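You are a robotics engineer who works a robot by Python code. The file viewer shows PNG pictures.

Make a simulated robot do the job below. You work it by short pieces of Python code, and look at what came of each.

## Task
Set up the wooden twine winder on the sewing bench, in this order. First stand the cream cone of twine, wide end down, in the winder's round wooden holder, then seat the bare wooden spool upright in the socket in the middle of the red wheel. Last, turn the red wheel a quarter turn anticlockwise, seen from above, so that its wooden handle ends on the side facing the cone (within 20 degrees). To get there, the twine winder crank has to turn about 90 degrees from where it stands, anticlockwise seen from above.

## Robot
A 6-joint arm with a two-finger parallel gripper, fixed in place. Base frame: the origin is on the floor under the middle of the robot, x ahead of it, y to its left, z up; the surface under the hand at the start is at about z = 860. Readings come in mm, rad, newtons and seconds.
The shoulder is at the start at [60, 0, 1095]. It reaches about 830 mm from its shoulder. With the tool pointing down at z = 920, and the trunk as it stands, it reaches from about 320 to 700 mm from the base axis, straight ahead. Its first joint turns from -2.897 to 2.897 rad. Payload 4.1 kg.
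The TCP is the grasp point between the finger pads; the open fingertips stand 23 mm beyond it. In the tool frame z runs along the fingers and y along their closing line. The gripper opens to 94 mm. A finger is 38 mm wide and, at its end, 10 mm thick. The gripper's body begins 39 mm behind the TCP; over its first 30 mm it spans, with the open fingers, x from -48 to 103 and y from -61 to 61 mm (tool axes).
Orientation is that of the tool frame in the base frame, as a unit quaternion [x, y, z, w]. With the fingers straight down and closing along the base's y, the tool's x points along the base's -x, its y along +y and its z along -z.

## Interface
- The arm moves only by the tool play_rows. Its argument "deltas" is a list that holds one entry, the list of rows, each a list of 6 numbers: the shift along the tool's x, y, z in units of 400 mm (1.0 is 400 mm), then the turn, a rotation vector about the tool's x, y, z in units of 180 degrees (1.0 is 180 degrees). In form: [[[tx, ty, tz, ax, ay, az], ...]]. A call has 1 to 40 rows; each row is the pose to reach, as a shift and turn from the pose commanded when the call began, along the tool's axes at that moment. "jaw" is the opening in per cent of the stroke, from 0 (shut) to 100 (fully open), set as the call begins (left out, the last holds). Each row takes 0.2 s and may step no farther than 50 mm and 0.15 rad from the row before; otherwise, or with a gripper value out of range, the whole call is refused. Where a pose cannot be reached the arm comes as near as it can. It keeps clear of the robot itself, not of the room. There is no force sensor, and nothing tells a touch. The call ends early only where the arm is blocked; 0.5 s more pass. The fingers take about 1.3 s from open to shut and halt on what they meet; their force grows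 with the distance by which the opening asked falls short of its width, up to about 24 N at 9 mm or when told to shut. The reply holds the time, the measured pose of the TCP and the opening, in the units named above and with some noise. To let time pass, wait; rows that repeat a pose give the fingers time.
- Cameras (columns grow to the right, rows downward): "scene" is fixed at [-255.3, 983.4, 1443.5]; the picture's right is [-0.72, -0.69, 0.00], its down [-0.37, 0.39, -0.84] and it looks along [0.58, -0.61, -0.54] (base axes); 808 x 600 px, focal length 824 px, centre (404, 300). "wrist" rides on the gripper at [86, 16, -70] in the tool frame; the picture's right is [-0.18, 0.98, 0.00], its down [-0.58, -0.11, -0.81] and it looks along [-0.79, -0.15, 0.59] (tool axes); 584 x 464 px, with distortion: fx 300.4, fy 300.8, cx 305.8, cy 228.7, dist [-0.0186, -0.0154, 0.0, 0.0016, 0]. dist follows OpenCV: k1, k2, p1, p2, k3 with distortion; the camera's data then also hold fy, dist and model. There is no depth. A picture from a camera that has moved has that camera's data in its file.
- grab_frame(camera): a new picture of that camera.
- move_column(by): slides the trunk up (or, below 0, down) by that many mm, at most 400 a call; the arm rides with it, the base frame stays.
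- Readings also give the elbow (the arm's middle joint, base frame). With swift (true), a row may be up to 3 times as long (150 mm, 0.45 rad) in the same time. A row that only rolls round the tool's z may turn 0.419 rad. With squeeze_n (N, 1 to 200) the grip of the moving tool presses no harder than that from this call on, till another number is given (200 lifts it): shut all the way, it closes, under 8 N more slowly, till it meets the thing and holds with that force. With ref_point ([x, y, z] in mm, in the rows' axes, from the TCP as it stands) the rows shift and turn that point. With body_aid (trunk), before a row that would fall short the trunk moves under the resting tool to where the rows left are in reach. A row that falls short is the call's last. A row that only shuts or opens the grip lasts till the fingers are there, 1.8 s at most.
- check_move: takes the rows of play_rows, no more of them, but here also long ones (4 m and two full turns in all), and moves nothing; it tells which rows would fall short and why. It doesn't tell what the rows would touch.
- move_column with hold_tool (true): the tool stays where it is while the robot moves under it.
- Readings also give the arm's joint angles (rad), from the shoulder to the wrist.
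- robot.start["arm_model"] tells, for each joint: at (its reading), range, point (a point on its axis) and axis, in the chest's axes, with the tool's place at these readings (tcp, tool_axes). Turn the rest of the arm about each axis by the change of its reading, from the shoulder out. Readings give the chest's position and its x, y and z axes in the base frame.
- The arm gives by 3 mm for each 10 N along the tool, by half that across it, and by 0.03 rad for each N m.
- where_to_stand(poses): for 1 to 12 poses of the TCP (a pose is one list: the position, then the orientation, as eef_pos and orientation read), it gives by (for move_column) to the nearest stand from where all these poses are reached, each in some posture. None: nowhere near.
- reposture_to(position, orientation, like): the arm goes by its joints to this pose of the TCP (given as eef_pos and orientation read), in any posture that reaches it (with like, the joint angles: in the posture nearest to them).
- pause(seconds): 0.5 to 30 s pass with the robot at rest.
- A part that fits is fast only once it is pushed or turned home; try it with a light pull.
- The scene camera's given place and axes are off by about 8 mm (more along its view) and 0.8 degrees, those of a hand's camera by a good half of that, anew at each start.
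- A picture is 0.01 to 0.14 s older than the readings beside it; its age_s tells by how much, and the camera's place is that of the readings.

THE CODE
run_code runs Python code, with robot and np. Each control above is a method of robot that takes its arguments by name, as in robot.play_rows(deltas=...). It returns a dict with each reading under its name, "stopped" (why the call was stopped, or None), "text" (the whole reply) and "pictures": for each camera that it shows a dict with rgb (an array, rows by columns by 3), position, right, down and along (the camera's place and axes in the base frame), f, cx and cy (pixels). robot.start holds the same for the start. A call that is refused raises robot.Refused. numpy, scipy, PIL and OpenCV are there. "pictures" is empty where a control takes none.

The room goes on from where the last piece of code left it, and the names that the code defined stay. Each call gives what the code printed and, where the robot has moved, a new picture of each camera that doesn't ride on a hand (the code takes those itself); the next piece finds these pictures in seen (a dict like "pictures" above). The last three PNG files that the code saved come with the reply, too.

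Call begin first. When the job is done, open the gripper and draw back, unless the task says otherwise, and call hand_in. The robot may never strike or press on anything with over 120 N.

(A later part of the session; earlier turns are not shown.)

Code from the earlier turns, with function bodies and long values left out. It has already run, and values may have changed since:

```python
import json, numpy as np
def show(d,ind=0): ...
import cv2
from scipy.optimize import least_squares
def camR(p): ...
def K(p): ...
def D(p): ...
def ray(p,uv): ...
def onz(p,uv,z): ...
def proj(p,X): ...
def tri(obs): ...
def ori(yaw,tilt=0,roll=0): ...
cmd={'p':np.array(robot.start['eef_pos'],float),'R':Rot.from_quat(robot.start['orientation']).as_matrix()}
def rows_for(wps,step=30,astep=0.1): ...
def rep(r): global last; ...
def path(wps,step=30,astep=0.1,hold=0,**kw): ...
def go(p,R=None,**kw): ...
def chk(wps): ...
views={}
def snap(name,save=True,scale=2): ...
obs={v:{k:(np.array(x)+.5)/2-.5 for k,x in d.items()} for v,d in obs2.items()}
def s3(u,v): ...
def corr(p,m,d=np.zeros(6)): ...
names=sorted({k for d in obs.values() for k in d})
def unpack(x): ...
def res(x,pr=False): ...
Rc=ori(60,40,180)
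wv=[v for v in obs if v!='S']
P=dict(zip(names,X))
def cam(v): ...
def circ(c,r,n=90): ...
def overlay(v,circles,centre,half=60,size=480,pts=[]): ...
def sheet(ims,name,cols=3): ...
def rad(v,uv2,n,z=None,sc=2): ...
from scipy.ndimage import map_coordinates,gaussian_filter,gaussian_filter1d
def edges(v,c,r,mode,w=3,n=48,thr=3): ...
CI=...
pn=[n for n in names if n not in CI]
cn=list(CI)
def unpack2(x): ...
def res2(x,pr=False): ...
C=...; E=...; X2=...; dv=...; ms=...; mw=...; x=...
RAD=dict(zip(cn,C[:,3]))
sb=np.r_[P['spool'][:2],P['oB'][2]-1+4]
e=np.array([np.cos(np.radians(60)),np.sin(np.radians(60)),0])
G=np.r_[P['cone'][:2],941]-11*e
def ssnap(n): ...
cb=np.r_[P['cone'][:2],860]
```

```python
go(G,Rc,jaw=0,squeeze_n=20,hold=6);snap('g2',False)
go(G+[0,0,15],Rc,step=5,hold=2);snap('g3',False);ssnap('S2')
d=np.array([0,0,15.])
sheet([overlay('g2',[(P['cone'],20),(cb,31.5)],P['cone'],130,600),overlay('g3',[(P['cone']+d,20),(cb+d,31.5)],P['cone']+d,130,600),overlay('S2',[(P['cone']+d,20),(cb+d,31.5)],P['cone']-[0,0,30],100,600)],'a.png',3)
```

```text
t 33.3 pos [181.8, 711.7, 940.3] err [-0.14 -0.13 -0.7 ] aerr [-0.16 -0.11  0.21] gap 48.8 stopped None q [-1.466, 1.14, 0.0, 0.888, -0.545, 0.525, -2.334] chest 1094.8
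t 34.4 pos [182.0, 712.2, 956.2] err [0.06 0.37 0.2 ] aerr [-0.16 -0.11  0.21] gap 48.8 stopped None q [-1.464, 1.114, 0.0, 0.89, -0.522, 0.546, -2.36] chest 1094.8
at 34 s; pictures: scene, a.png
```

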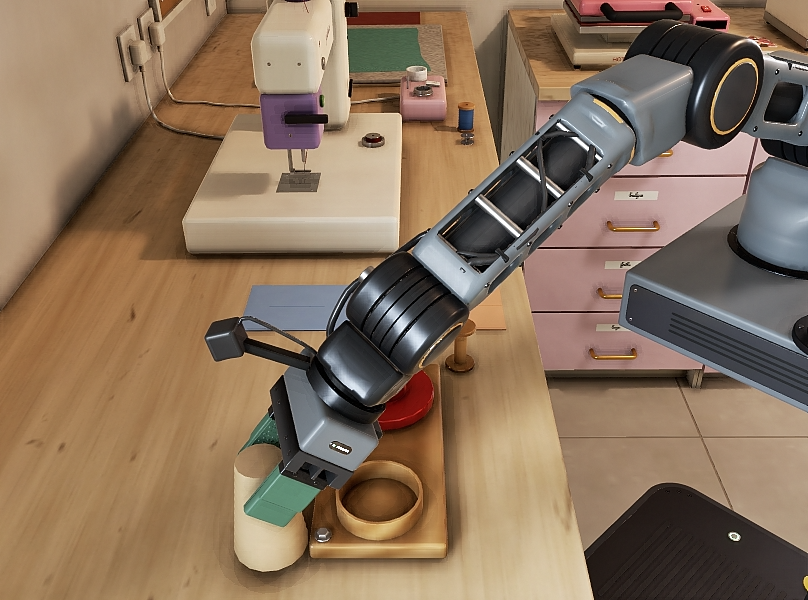

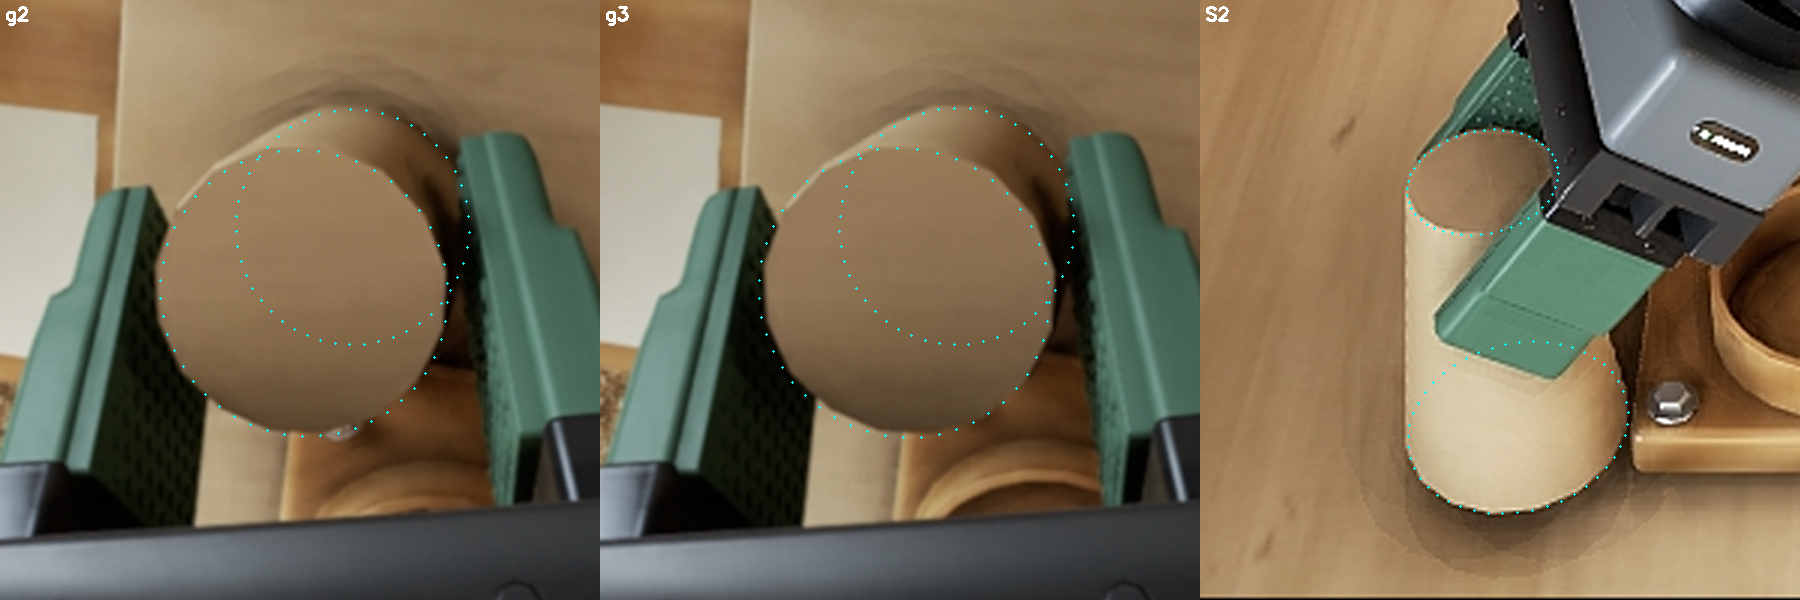

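```python
dxy=np.r_[P['holder'][:2]-P['cone'][:2],0]
go(G+[0,0,68],Rc,step=12)
go(G+dxy+[0,0,68],Rc,step=14,hold=1)
go(G+dxy+[0,0,49],Rc,step=7,hold=3);snap('g4',False);ssnap('S3')
d=dxy+[0,0,49.]
cs=[(P['cone']+d,20),(cb+d,31.5),(P['holder'],37.2)]
sheet([overlay('g4',cs,P['cone']+d,130,800),overlay('S3',cs,P['cone']+d-[0,0,70],90,800)],'a.png',2)
```

```text
t 35.8 pos [181.0, 711.7, 1009.3] err [-0.94 -0.13  0.3 ] aerr [-0.11  0.1   0.12] gap 48.8 stopped None q [-1.464, 1.037, 0.0, 0.873, -0.454, 0.63, -2.44] chest 1094.8
t 38.0 pos [142.6, 619.1, 1008.7] err [-0.53 -0.88 -0.3 ] aerr [-0.07 -0.05  0.25] gap 48.8 stopped None q [-1.52, 0.693, 0.0, 1.503, -0.789, 0.422, -2.028] chest 1094.8
t 39.3 pos [143.7, 620.2, 989.3] err [ 0.57  0.22 -0.7 ] aerr [-0.07 -0.05  0.25] gap 48.8 stopped None q [-1.52, 0.724, 0.0, 1.508, -0.853, 0.396, -1.96] chest 1094.8
at 39 s; pictures: scene, a.png
```

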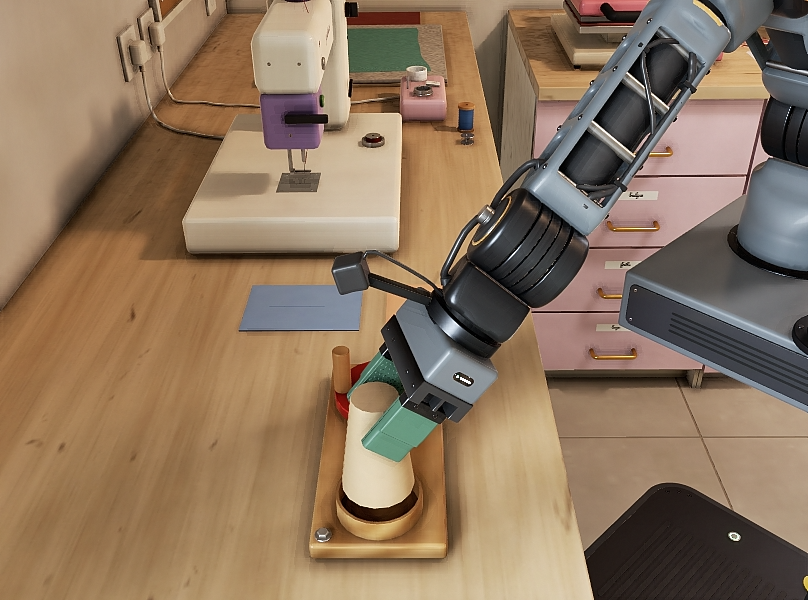

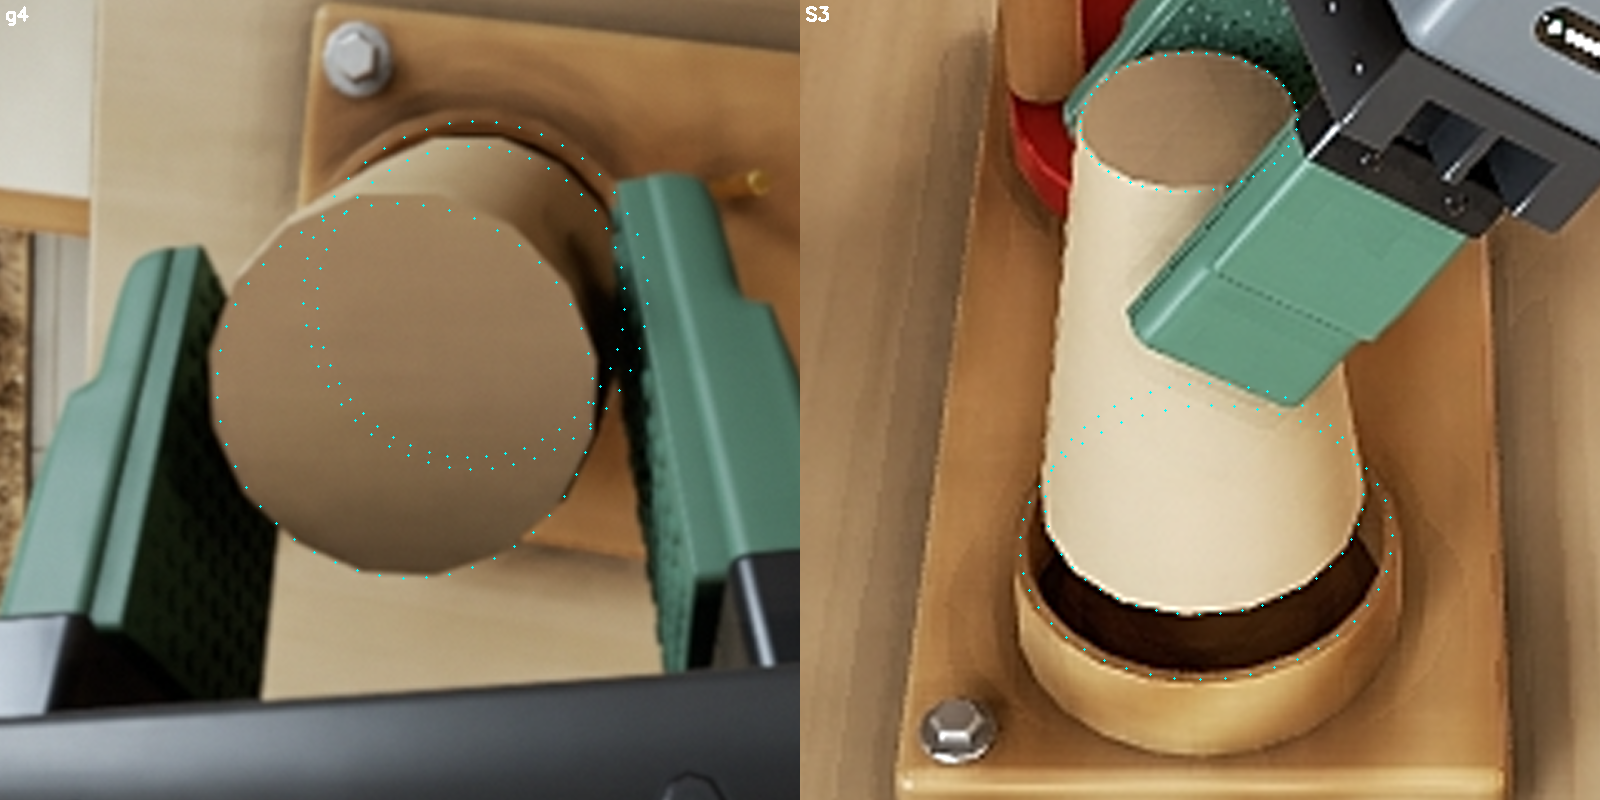

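```python
go(G+dxy+[0,0,26],Rc,step=4,hold=2);snap('g5',False)
go(G+dxy+[0,0,17.5],Rc,step=2,hold=3);snap('g6',False);ssnap('S4')
d=dxy+[0,0,17.5]
cs=[(P['cone']+d,20),(P['holder'],37.2)]
sheet([overlay('g6',cs,P['cone']+d,130,800),overlay('S4',cs,P['cone']+d-[0,0,50],90,800)],'a.png',2)
def fitcirc(v,c,r,mode='edge',w=4,fixz=False):
    c=np.array(c,float)
    for ww in (w,2):
        e=edges(v,c,r,mode,ww);q=cam(v)
        def f(x):
            cc=np.r_[x[:2],c[2]] if fixz else x
            U=proj(q,cc+np.c_[r*np.cos(e[:,0]),r*np.sin(e[:,0]),0*e[:,0]]);return ((U-e[:,1:3])*e[:,3:5]).sum(1)
        s=least_squares(f,c[:2] if fixz else c,loss='soft_l1',f_scale=0.4);c=np.r_[s.x[:2],c[2]] if fixz else s.x
    return c
for v in ['g1','g2','g3','g4','g5','g6']:
    c0=P['cone']+views[v]['cp']-G;print(v,fitcirc(v,c0,RAD['cone'],w=5)-c0)
```

```text
t 41.0 pos [141.4, 620.8, 966.8] err [-1.73  0.82 -0.2 ] aerr [-0.07 -0.05  0.25] gap 48.8 stopped None q [-1.52, 0.768, 0.0, 1.51, -0.944, 0.368, -1.861] chest 1094.8
t 42.7 pos [143.3, 619.3, 958.2] err [ 0.17 -0.68 -0.3 ] aerr [-0.07 -0.05  0.25] gap 48.8 stopped None q [-1.518, 0.782, 0.0, 1.515, -0.981, 0.358, -1.822] chest 1094.8
g1 [0.25 0.54 0.46]
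g2 [0.26 0.71 1.47]
g3 [ 0.86 -0.11  0.12]
g4 [0.96 0.85 3.01]
g5 [1.01 1.03 0.8 ]
g6 [1.29 0.03 0.31]
at 43 s; pictures: scene, a.png
```

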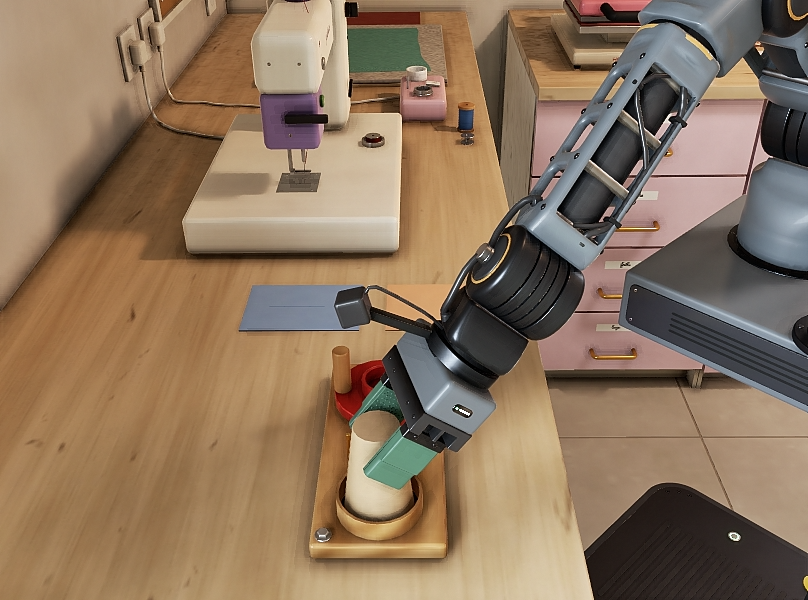

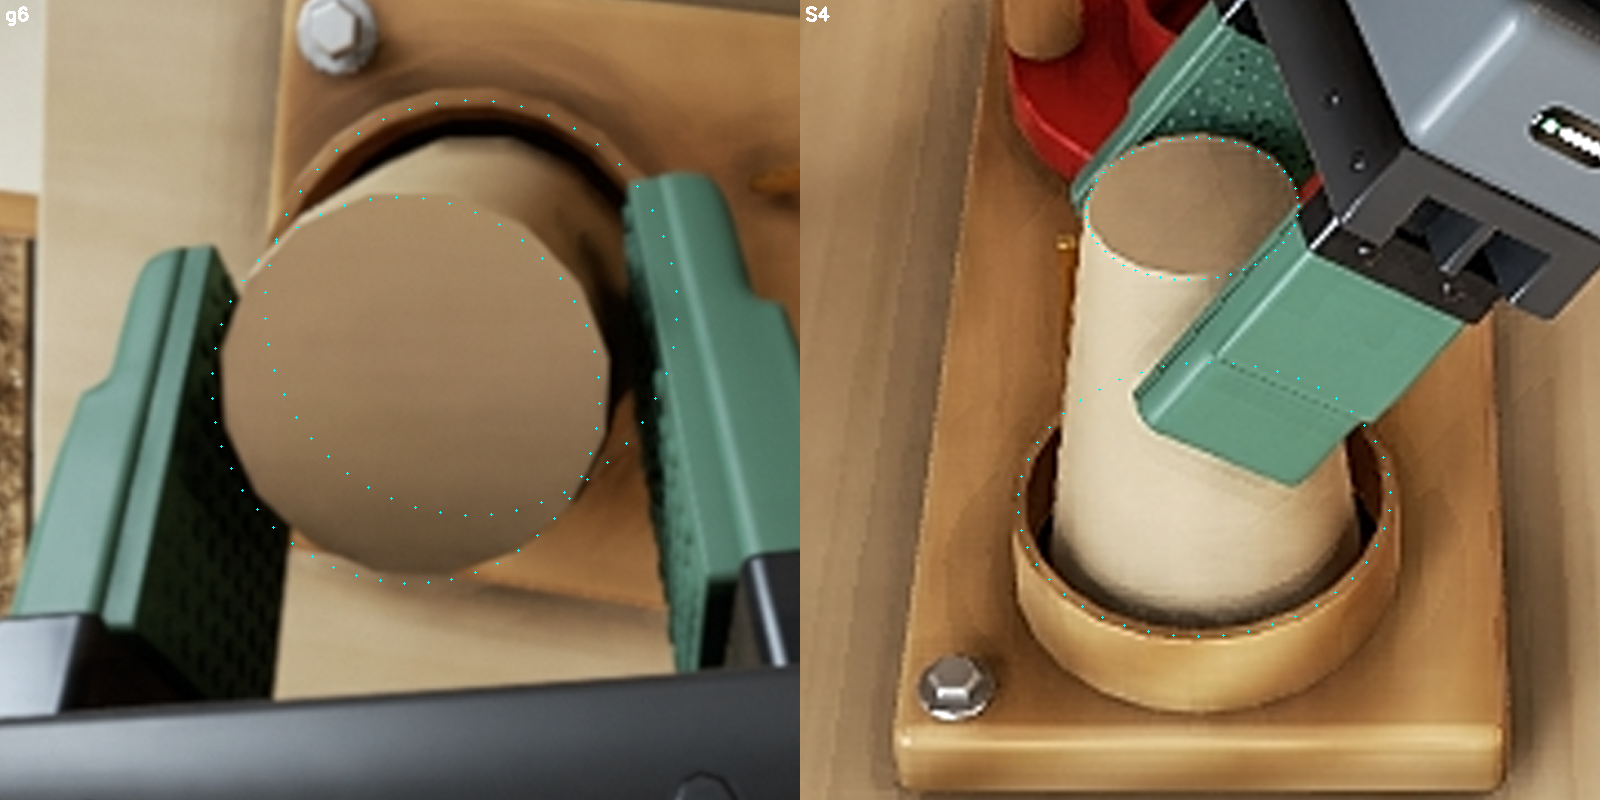

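```python
go(G+dxy+[0,0,15],Rc,step=1.5,hold=3);snap('g7',False);ssnap('S5')
def shift(a,b,box):
    x0,y0,x1,y1=box
    A=cv2.cvtColor(views[a]['rgb'],cv2.COLOR_RGB2GRAY).astype(np.float32)[y0:y1,x0:x1];B=cv2.cvtColor(views[b]['rgb'],cv2.COLOR_RGB2GRAY).astype(np.float32)[y0:y1,x0:x1]
    return cv2.findTransformECC(A,B,np.eye(2,3,dtype=np.float32),cv2.MOTION_TRANSLATION)[1][:,2]
print('cone top in scene',shift('S4','S5',(346,408,366,432)),'hand',shift('S4','S5',(450,400,480,425)))
for v in ['g4','g5','g6','g7']:
    views['tmp']=dict(views['g4']);views['tmp']['rgb']=views[v]['rgb']
    c0=P['cone']+views['g4']['cp']-G;print(v,fitcirc('tmp',c0,RAD['cone'],w=5)-c0)
```

```text
t 43.8 pos [142.8, 619.7, 958.1] err [-0.33 -0.28  2.1 ] aerr [-0.07 -0.05  0.25] gap 48.8 stopped None q [-1.52, 0.784, 0.0, 1.513, -0.995, 0.356, -1.808] chest 1094.9
cone top in scene [0.05 0.18] hand [0.21 0.7 ]
g4 [0.96 0.85 3.01]
g5 [0.95 0.87 2.94]
g6 [0.96 0.92 3.21]
g7 [1.   0.98 3.27]
at 44 s; pictures: scene
```

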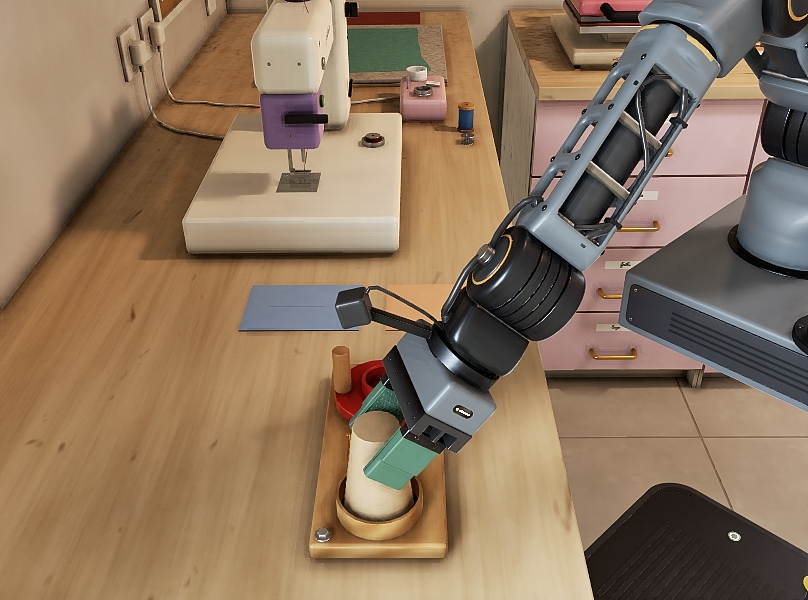

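```python
go(G+dxy+[0,0,17],Rc,step=2)
go(cmd['p'],Rc,jaw=85,hold=5)
go(G+dxy+[0,0,110],Rc,step=15,hold=1);snap('g8');ssnap('S6')
c0=np.r_[P['holder'][:2],973.5]
print(fitcirc('g8',c0,RAD['cone']),fitcirc('S6',c0,RAD['cone'],fixz=True))
```

```text
t 44.3 pos [142.6, 621.0, 957.6] err [-0.53  1.02 -0.4 ] aerr [-0.04 -0.03  0.15] gap 48.8 stopped None q [-1.52, 0.784, 0.0, 1.511, -0.984, 0.358, -1.819] chest 1094.8
t 46.3 pos [141.8, 620.3, 956.8] err [-1.33  0.32 -1.2 ] aerr [-0.12  0.04  0.27] gap 80.0 stopped None q [-1.52, 0.785, 0.0, 1.511, -0.986, 0.358, -1.815] chest 1094.8
t 48.1 pos [142.5, 619.6, 1051.1] err [-0.63 -0.38  0.1 ] aerr [-0.12  0.04  0.27] gap 80.0 stopped None q [-1.52, 0.63, 0.0, 1.471, -0.665, 0.492, -2.166] chest 1094.8
[149.03 628.87 976.34] [148.71 629.71 973.5 ]
at 48 s; pictures: scene, g8.png
```

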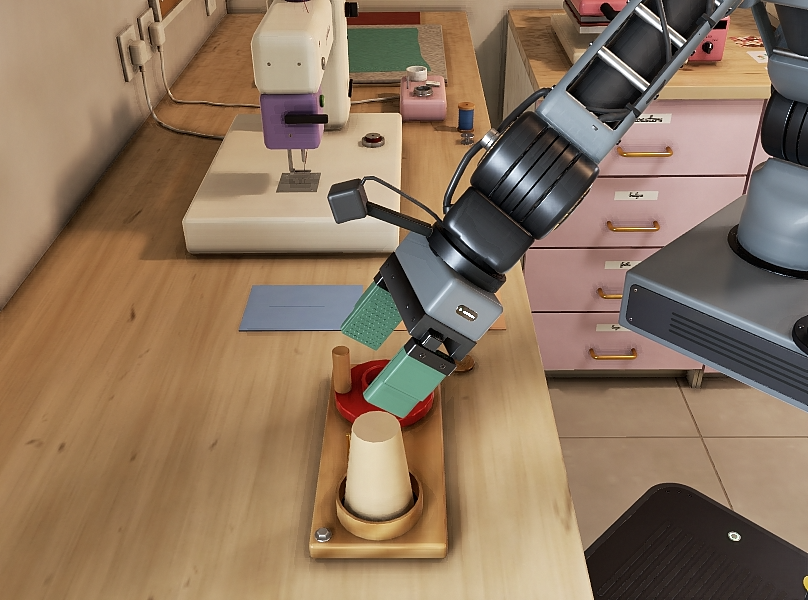

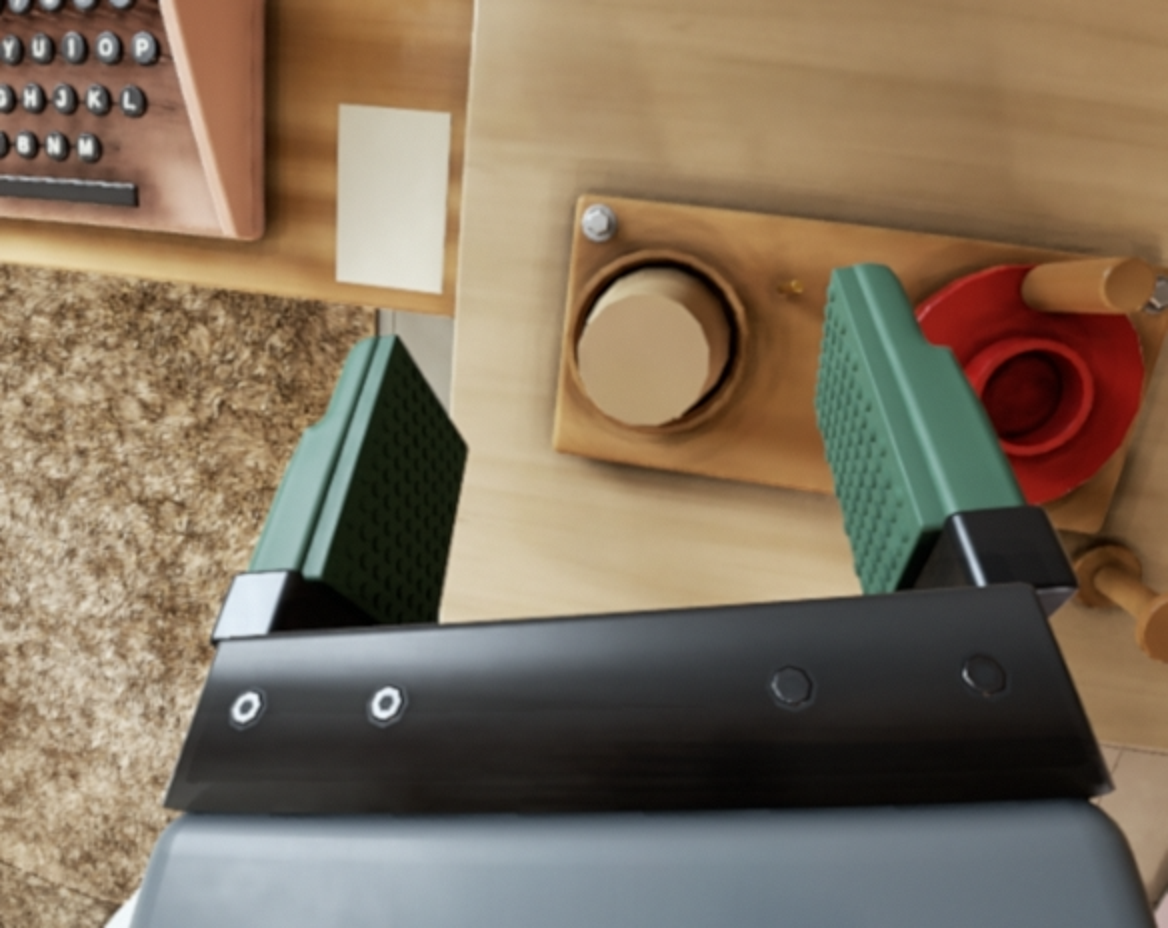

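```python
Rs=ori(45,0)
w=[([170,500,1075],ori(200,0))];chk(w);path(w)
sp=P['spool'].copy()
w=[([220,430,1060],ori(120,0)),([sp[0],sp[1],1020],Rs)];chk(w);path(w,jaw=70)
go([sp[0],sp[1],965],Rs,step=15,hold=2);snap('p1',False)
print(fitcirc('p1',sp,RAD['spool'],fixz=True)-sp)
sb=np.r_[sp[:2],864];ssnap('S7')
sheet([overlay('p1',[(sp,RAD['spool']),(sb,RAD['spool'])],sp,130,700),overlay('S7',[(sp,RAD['spool']),(sb,RAD['spool'])],sp,90,700)],'a.png',2)
```

```text
every row is in reach
t 50.6 pos [170.1, 499.8, 1074.0] err [ 0.1 -0.2 -1. ] aerr [0.09 0.13 0.04] gap 80.0 stopped None q [-1.354, 0.518, 0.0, 1.447, 0.002, 1.175, -2.14] chest 1094.8
every row is in reach
t 56.7 pos [253.7, 403.0, 1019.0] err [ 0.17 -1.43 -1.  ] aerr [0.12 0.3  0.18] gap 66.1 stopped None q [-1.122, 0.403, 0.0, 1.805, 0.003, 0.934, 0.332] chest 1094.8
t 57.9 pos [253.5, 404.1, 964.5] err [-0.03 -0.33 -0.5 ] aerr [0.02 0.26 0.28] gap 66.1 stopped None q [-1.122, 0.503, 0.0, 1.841, 0.003, 0.799, 0.33] chest 1094.8
[-0.47 -0.65  0.  ]
at 58 s; pictures: scene, a.png
```

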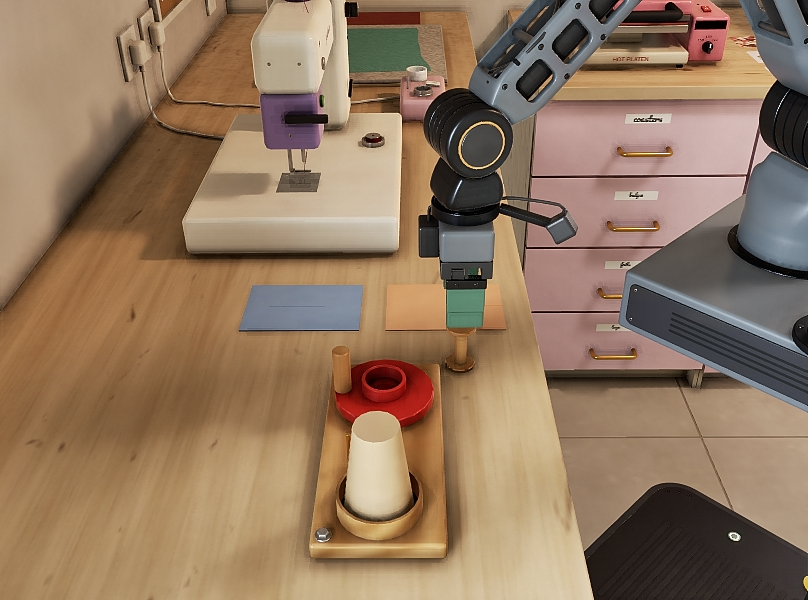

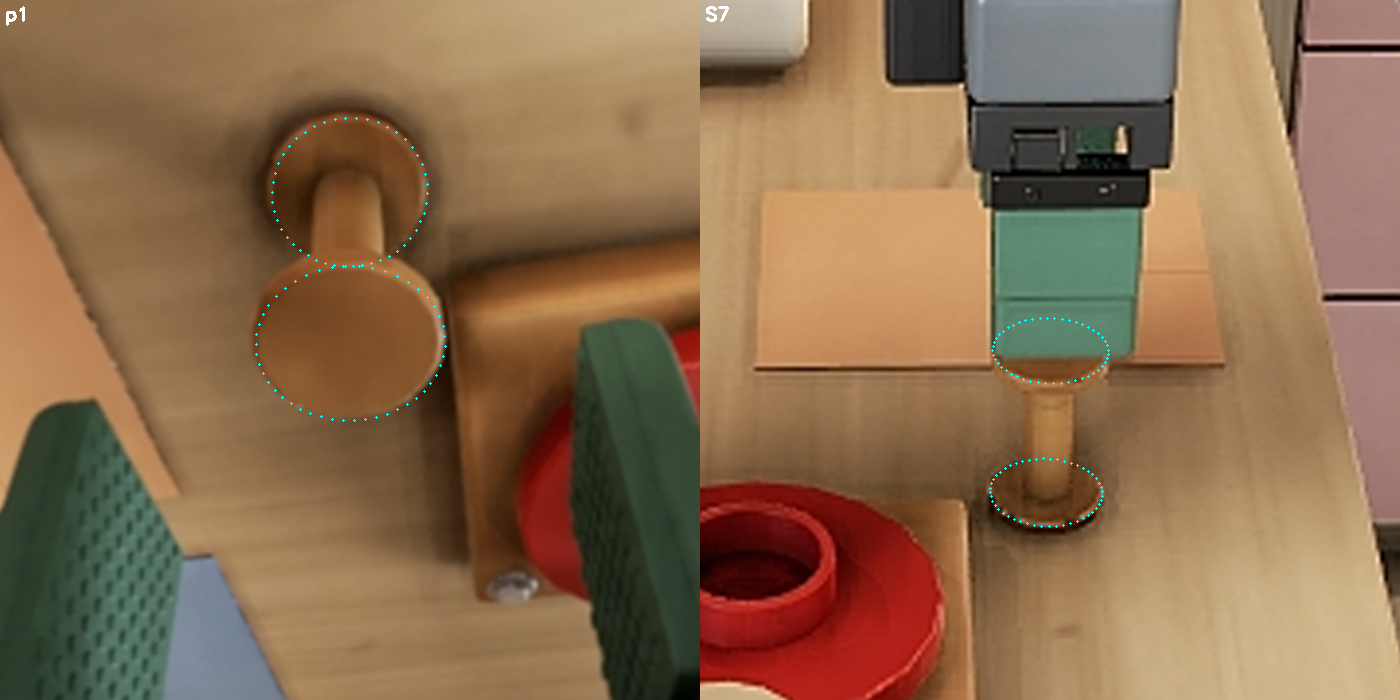

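```python
GS=np.array([sp[0]-0.2,sp[1]-0.3,918.])
go(GS,Rs,step=10,hold=2,jaw=55);snap('p2',False)
go(GS,Rs,jaw=0,squeeze_n=12,hold=6);snap('p3',False)
go(GS+[0,0,20],Rs,step=5,hold=2);snap('p4',False);ssnap('S8')
d=np.array([0,0,20.])
cs=[(sp,RAD['spool']),(sb,RAD['spool'])];cs2=[(sp+d,RAD['spool']),(sb+d,RAD['spool'])]
sheet([overlay('p2',cs,sp-[0,0,15],130,600),overlay('p3',cs,sp-[0,0,15],130,600),overlay('p4',cs2,sp+d-[0,0,15],130,600),overlay('S8',cs2,sp,70,600)],'a.png',2)
```

```text
t 59.4 pos [253.2, 403.0, 918.3] err [-0.13 -1.13  0.3 ] aerr [-0.09  0.21 -0.23] gap 51.6 stopped None q [-1.122, 0.602, 0.0, 1.854, 0.005, 0.689, 0.337] chest 1094.8
t 62.2 pos [252.6, 403.6, 918.2] err [-0.73 -0.53  0.2 ] aerr [-0.13  0.32 -0.23] gap 32.3 stopped None q [-1.124, 0.6, 0.0, 1.852, 0.003, 0.693, 0.339] chest 1094.8
t 63.5 pos [253.3, 404.1, 937.1] err [-0.03 -0.03 -0.9 ] aerr [-0.09  0.21 -0.23] gap 32.3 stopped None q [-1.124, 0.559, 0.0, 1.85, 0.003, 0.737, 0.339] chest 1094.8
at 64 s; pictures: scene, a.png
```

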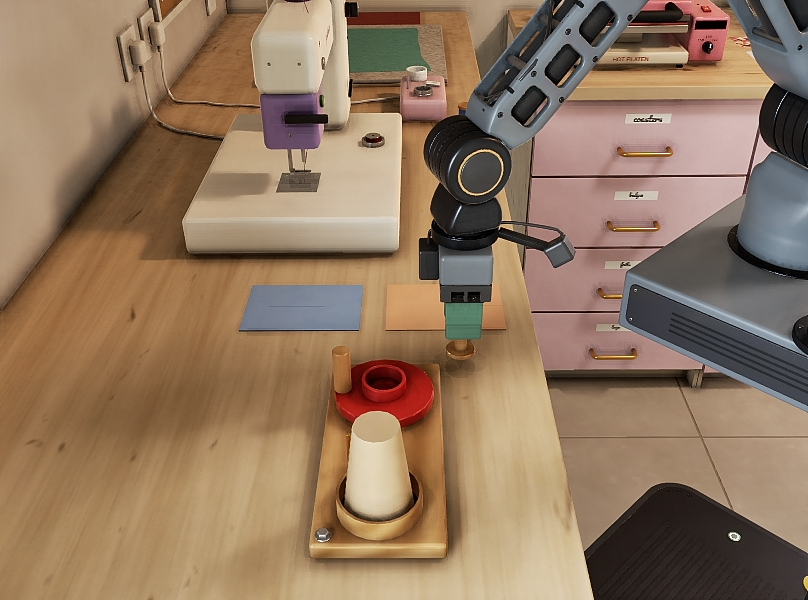

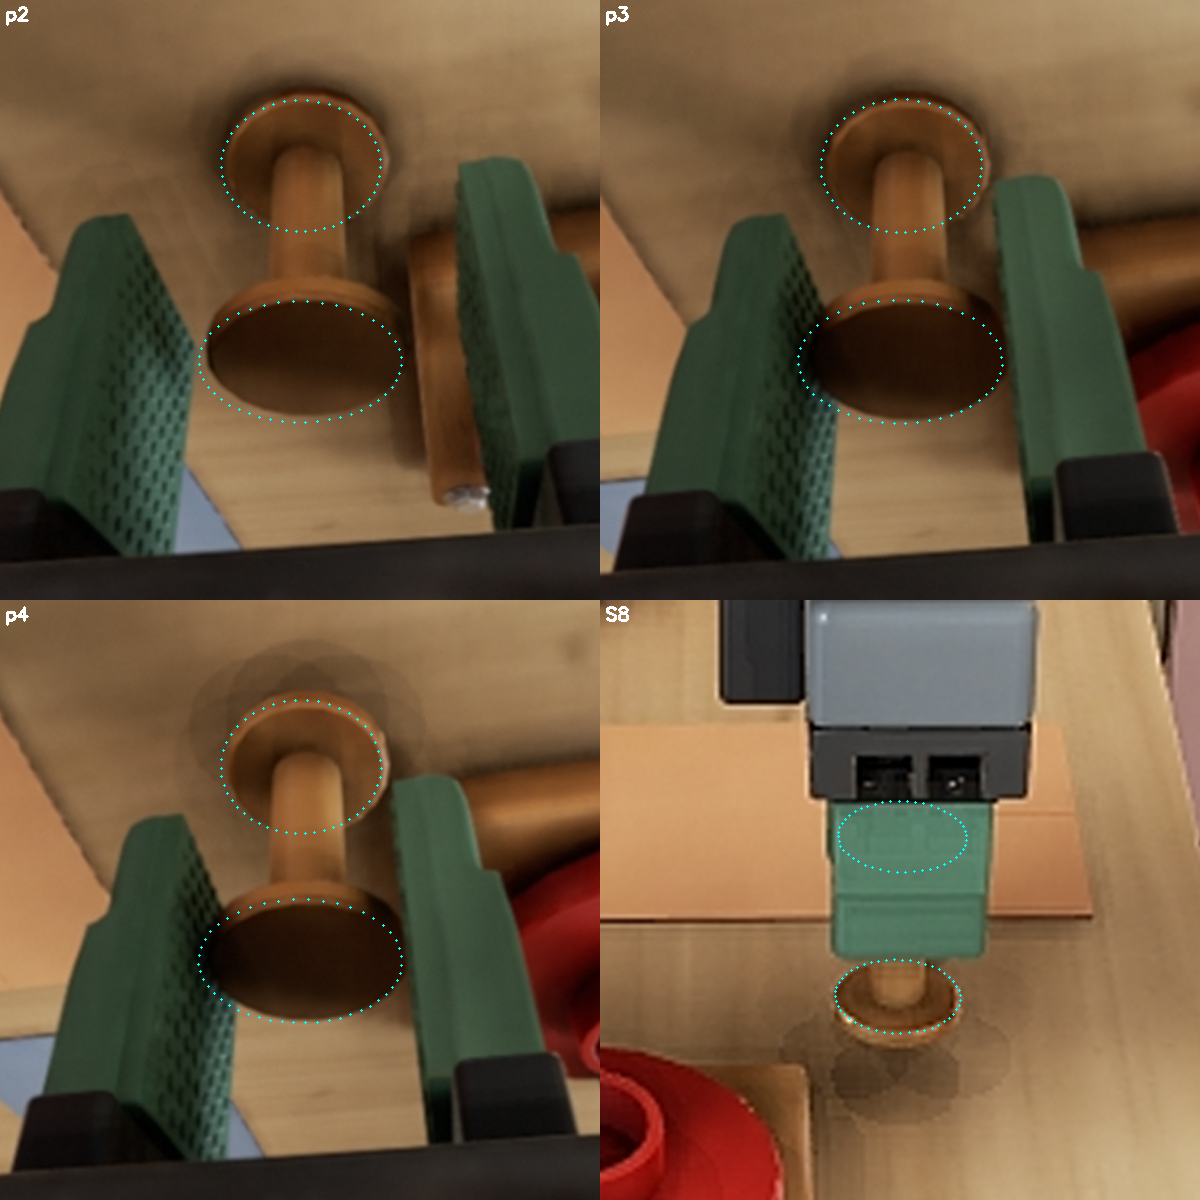

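```python
ds=np.r_[P['socket'][:2]-sp[:2],0]
go(GS+[0,0,85],Rs,step=14)
go(GS+ds+[0,0,85],Rs,step=15,hold=1)
go(GS+ds+[0,0,52],Rs,step=7,hold=3);snap('p5',False);ssnap('S9')
d=ds+[0,0,52.]
cs=[(sb+d,RAD['spool']),(P['socket'],RAD['socket'])]
sheet([overlay('p5',cs,sb+d,80,800),overlay('S9',cs,sb+d,45,800)],'a.png',2)
```

```text
t 64.9 pos [252.5, 403.7, 1002.7] err [-0.83 -0.43 -0.3 ] aerr [-0.09  0.21 -0.23] gap 32.3 stopped None q [-1.124, 0.431, 0.0, 1.817, 0.003, 0.895, 0.34] chest 1094.8
t 67.0 pos [255.9, 521.4, 1002.7] err [ 1.7  -1.15 -0.3 ] aerr [-0.13  0.32 -0.23] gap 32.3 stopped None q [-1.215, 0.754, 0.0, 1.279, 0.003, 1.112, 0.431] chest 1094.8
t 68.7 pos [254.6, 521.1, 970.1] err [ 0.4  -1.45  0.1 ] aerr [-0.09  0.21 -0.23] gap 32.3 stopped None q [-1.215, 0.799, 0.0, 1.304, 0.003, 1.042, 0.429] chest 1094.8
at 69 s; pictures: scene, a.png
```

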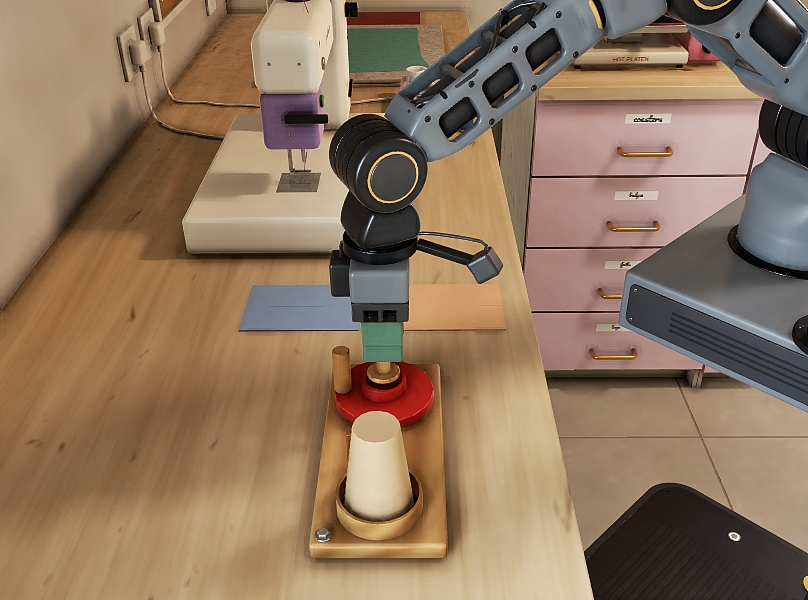

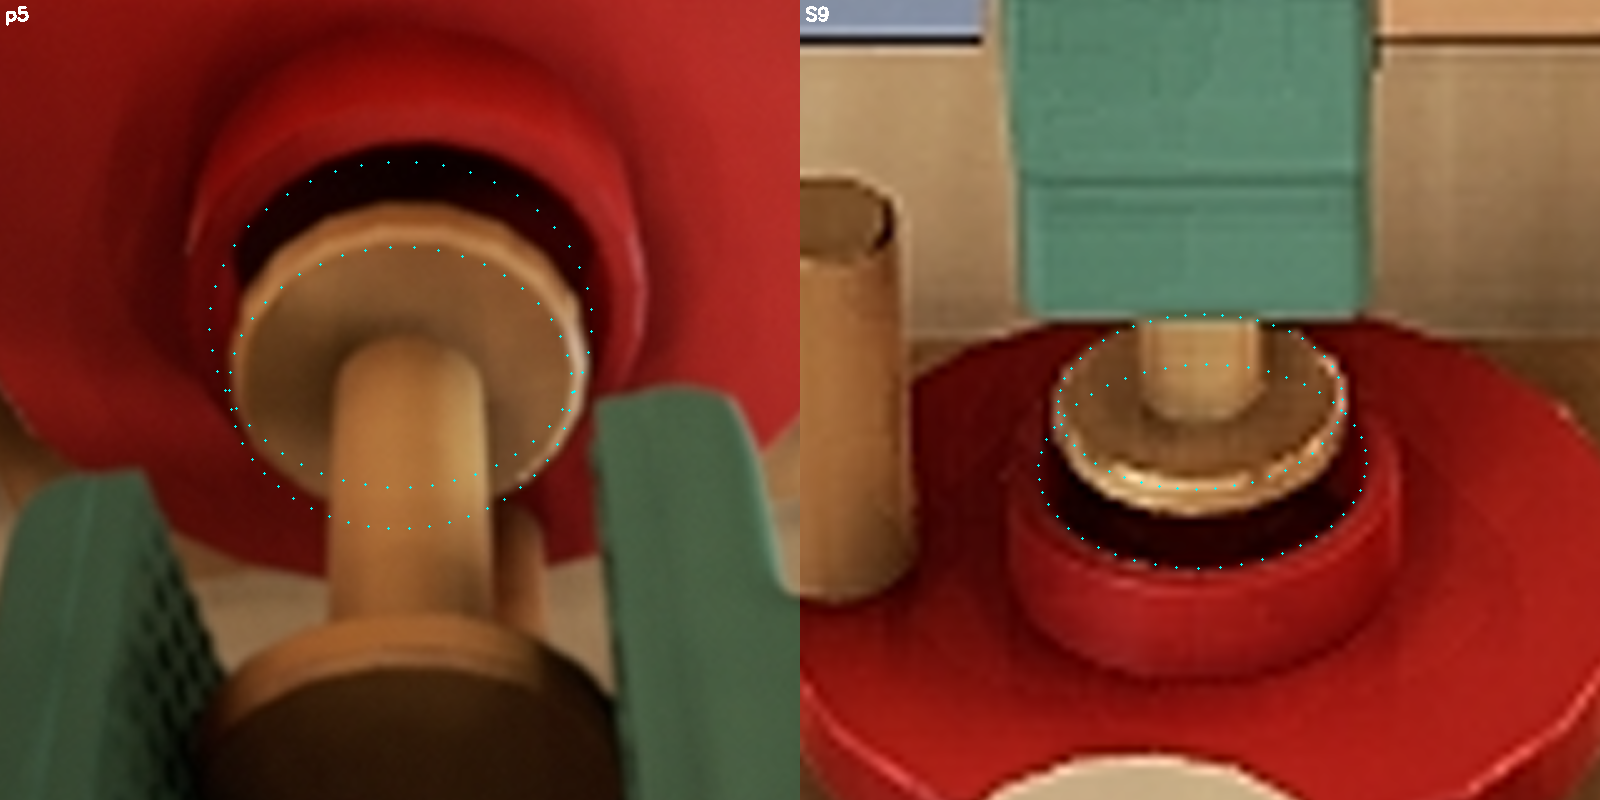

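```python
ds=ds+0.5*np.array([-.707,.707,0])+0.4*np.array([-.707,-.707,0])
go(GS+ds+[0,0,40],Rs,step=3,hold=2);snap('p6',False);ssnap('S10')
go(GS+ds+[0,0,34],Rs,step=2,hold=2);snap('p7',False);ssnap('S11')
go(GS+ds+[0,0,31.5],Rs,step=1.5,hold=2);snap('p8',False);ssnap('S12')
print('hand',shift('S10','S11',(350,300,410,345)),shift('S11','S12',(350,305,410,350)))
sheet([overlay(v,[],P['socket']+[0,0,10],h,500) for v,h in [('p6',100),('p7',100),('p8',100),('S10',45),('S11',45),('S12',45)]],'a.png',3)
```

```text
t 70.2 pos [253.9, 522.6, 959.0] err [ 0.33 -0.02  1.  ] aerr [-0.13  0.32 -0.23] gap 32.3 stopped None q [-1.215, 0.817, 0.0, 1.311, 0.003, 1.018, 0.431] chest 1094.8
t 71.3 pos [254.0, 522.9, 950.6] err [ 0.43  0.28 -1.4 ] aerr [-0.09  0.21 -0.23] gap 32.3 stopped None q [-1.216, 0.829, 0.0, 1.311, 0.003, 1.005, 0.431] chest 1094.8
t 72.2 pos [254.0, 523.0, 950.1] err [0.43 0.38 0.6 ] aerr [-0.09  0.21 -0.23] gap 32.3 stopped None q [-1.216, 0.831, 0.0, 1.307, 0.003, 1.005, 0.433] chest 1094.9
hand [-0.33  5.62] [-0.1   0.48]
at 72 s; pictures: scene, a.png
```

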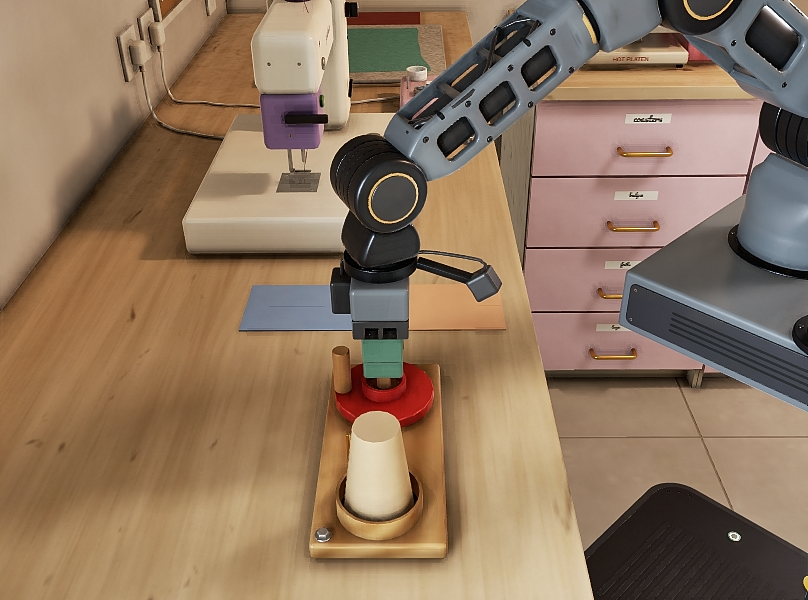

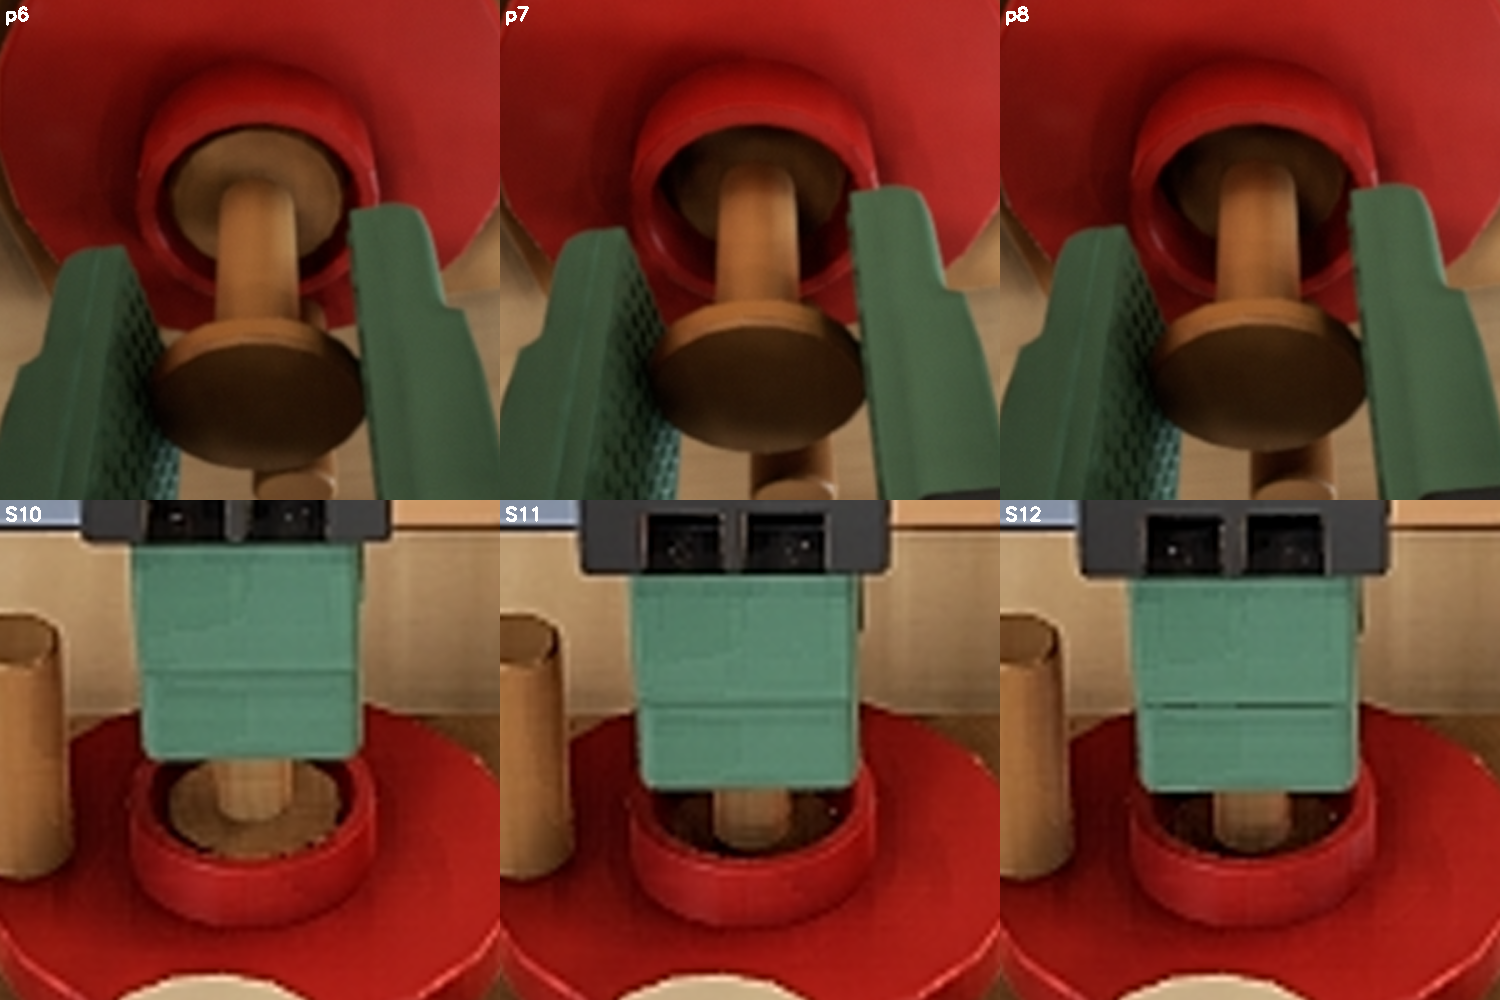

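```python
go(GS+ds+[0,0,33],Rs,step=2)
go(cmd['p'],Rs,jaw=55,hold=5)
go(GS+ds+[0,0,95],Rs,step=10,hold=2);snap('p9',False);ssnap('S13')
st=np.r_[P['socket'][:2],sp[2]+33.3]
print(fitcirc('p9',st,RAD['spool'],fixz=True)-st,fitcirc('S13',st,RAD['spool'],fixz=True)-st)
print(fitcirc('p9',P['handle'],RAD['handle'],fixz=True)-P['handle'],fitcirc('S13',P['handle'],RAD['handle'],fixz=True)-P['handle'])
cs=[(st,RAD['spool']),(P['socket'],RAD['socket']),(P['handle'],RAD['handle'])]
sheet([overlay('p9',cs,st,120,800),overlay('S13',cs,st,70,800)],'a.png',2)
```

```text
t 72.6 pos [254.0, 523.1, 950.2] err [ 0.43  0.48 -0.8 ] aerr [-0.19  0.17 -0.23] gap 32.3 stopped None q [-1.216, 0.831, 0.0, 1.307, 0.003, 1.007, 0.433] chest 1094.8
t 74.6 pos [252.1, 523.0, 950.6] err [-1.47  0.38 -0.4 ] aerr [-0.19  0.17 -0.23] gap 51.4 stopped None q [-1.216, 0.829, 0.0, 1.312, 0.003, 1.005, 0.433] chest 1094.8
t 76.5 pos [254.0, 522.0, 1012.3] err [ 0.43 -0.62 -0.7 ] aerr [-0.19  0.17 -0.23] gap 51.4 stopped None q [-1.216, 0.742, 0.0, 1.267, 0.002, 1.136, 0.433] chest 1094.8
[-2.01 -0.19  0.  ] [-1.34  1.13  0.  ]
[-1.17  0.46  0.  ] [-0.22  0.17  0.  ]
at 77 s; pictures: scene, a.png
```

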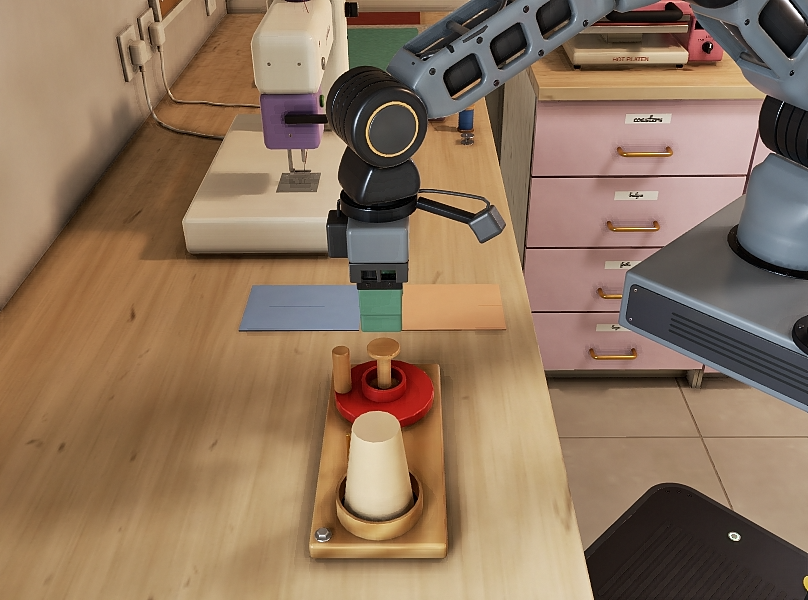

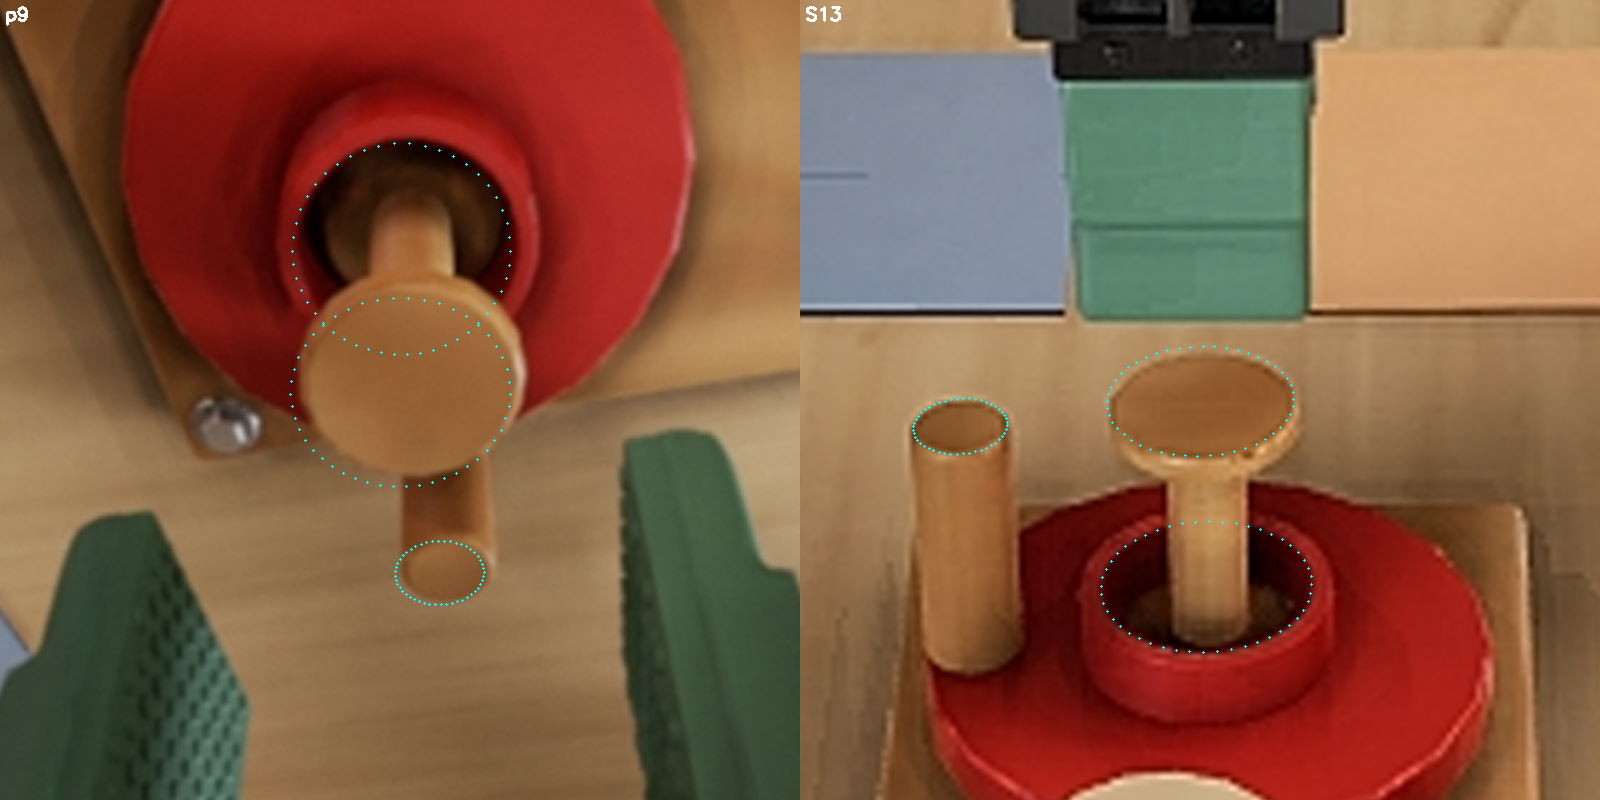

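```python
c=P['socket'][:2];hv=P['handle'][:2]-c;rh=np.linalg.norm(hv);a0=np.degrees(np.arctan2(hv[1],hv[0]))
hv2=P['holder'][:2]-c;a1=np.degrees(np.arctan2(hv2[1],hv2[0]));print(rh,a0,a1)
def hp(a,z=941.): return (np.r_[c+(rh+4)*np.array([np.cos(np.radians(a)),np.sin(np.radians(a))]),z],ori(a,0))
chk([hp(a0,1010),hp(a0)]+[hp(a) for a in np.linspace(a0,a1,10)[1:]]+[hp(a1,1030)])
go(*hp(a0,1005),step=15,jaw=45,hold=1)
go(*hp(a0),step=8,hold=2);snap('h1',False);ssnap('S14')
sheet([overlay('h1',cs,P['handle'],160,800),overlay('S14',cs,st,70,800)],'a.png',2)
```

```text
42.81830128104287 43.88953158466691 134.76306332808454
every row is in reach
t 77.8 pos [287.5, 554.6, 1003.9] err [-0.64 -0.71 -1.1 ] aerr [-0.06 -0.15 -0.1 ] gap 42.3 stopped None q [-1.182, 0.915, 0.0, 0.988, 0.0, 1.239, 0.419] chest 1094.8
t 79.9 pos [289.2, 555.6, 941.3] err [1.06 0.29 0.3 ] aerr [-0.06 -0.15 -0.1 ] gap 42.3 stopped None q [-1.182, 0.998, 0.0, 1.028, -0.002, 1.117, 0.419] chest 1094.8
at 80 s; pictures: scene, a.png
```

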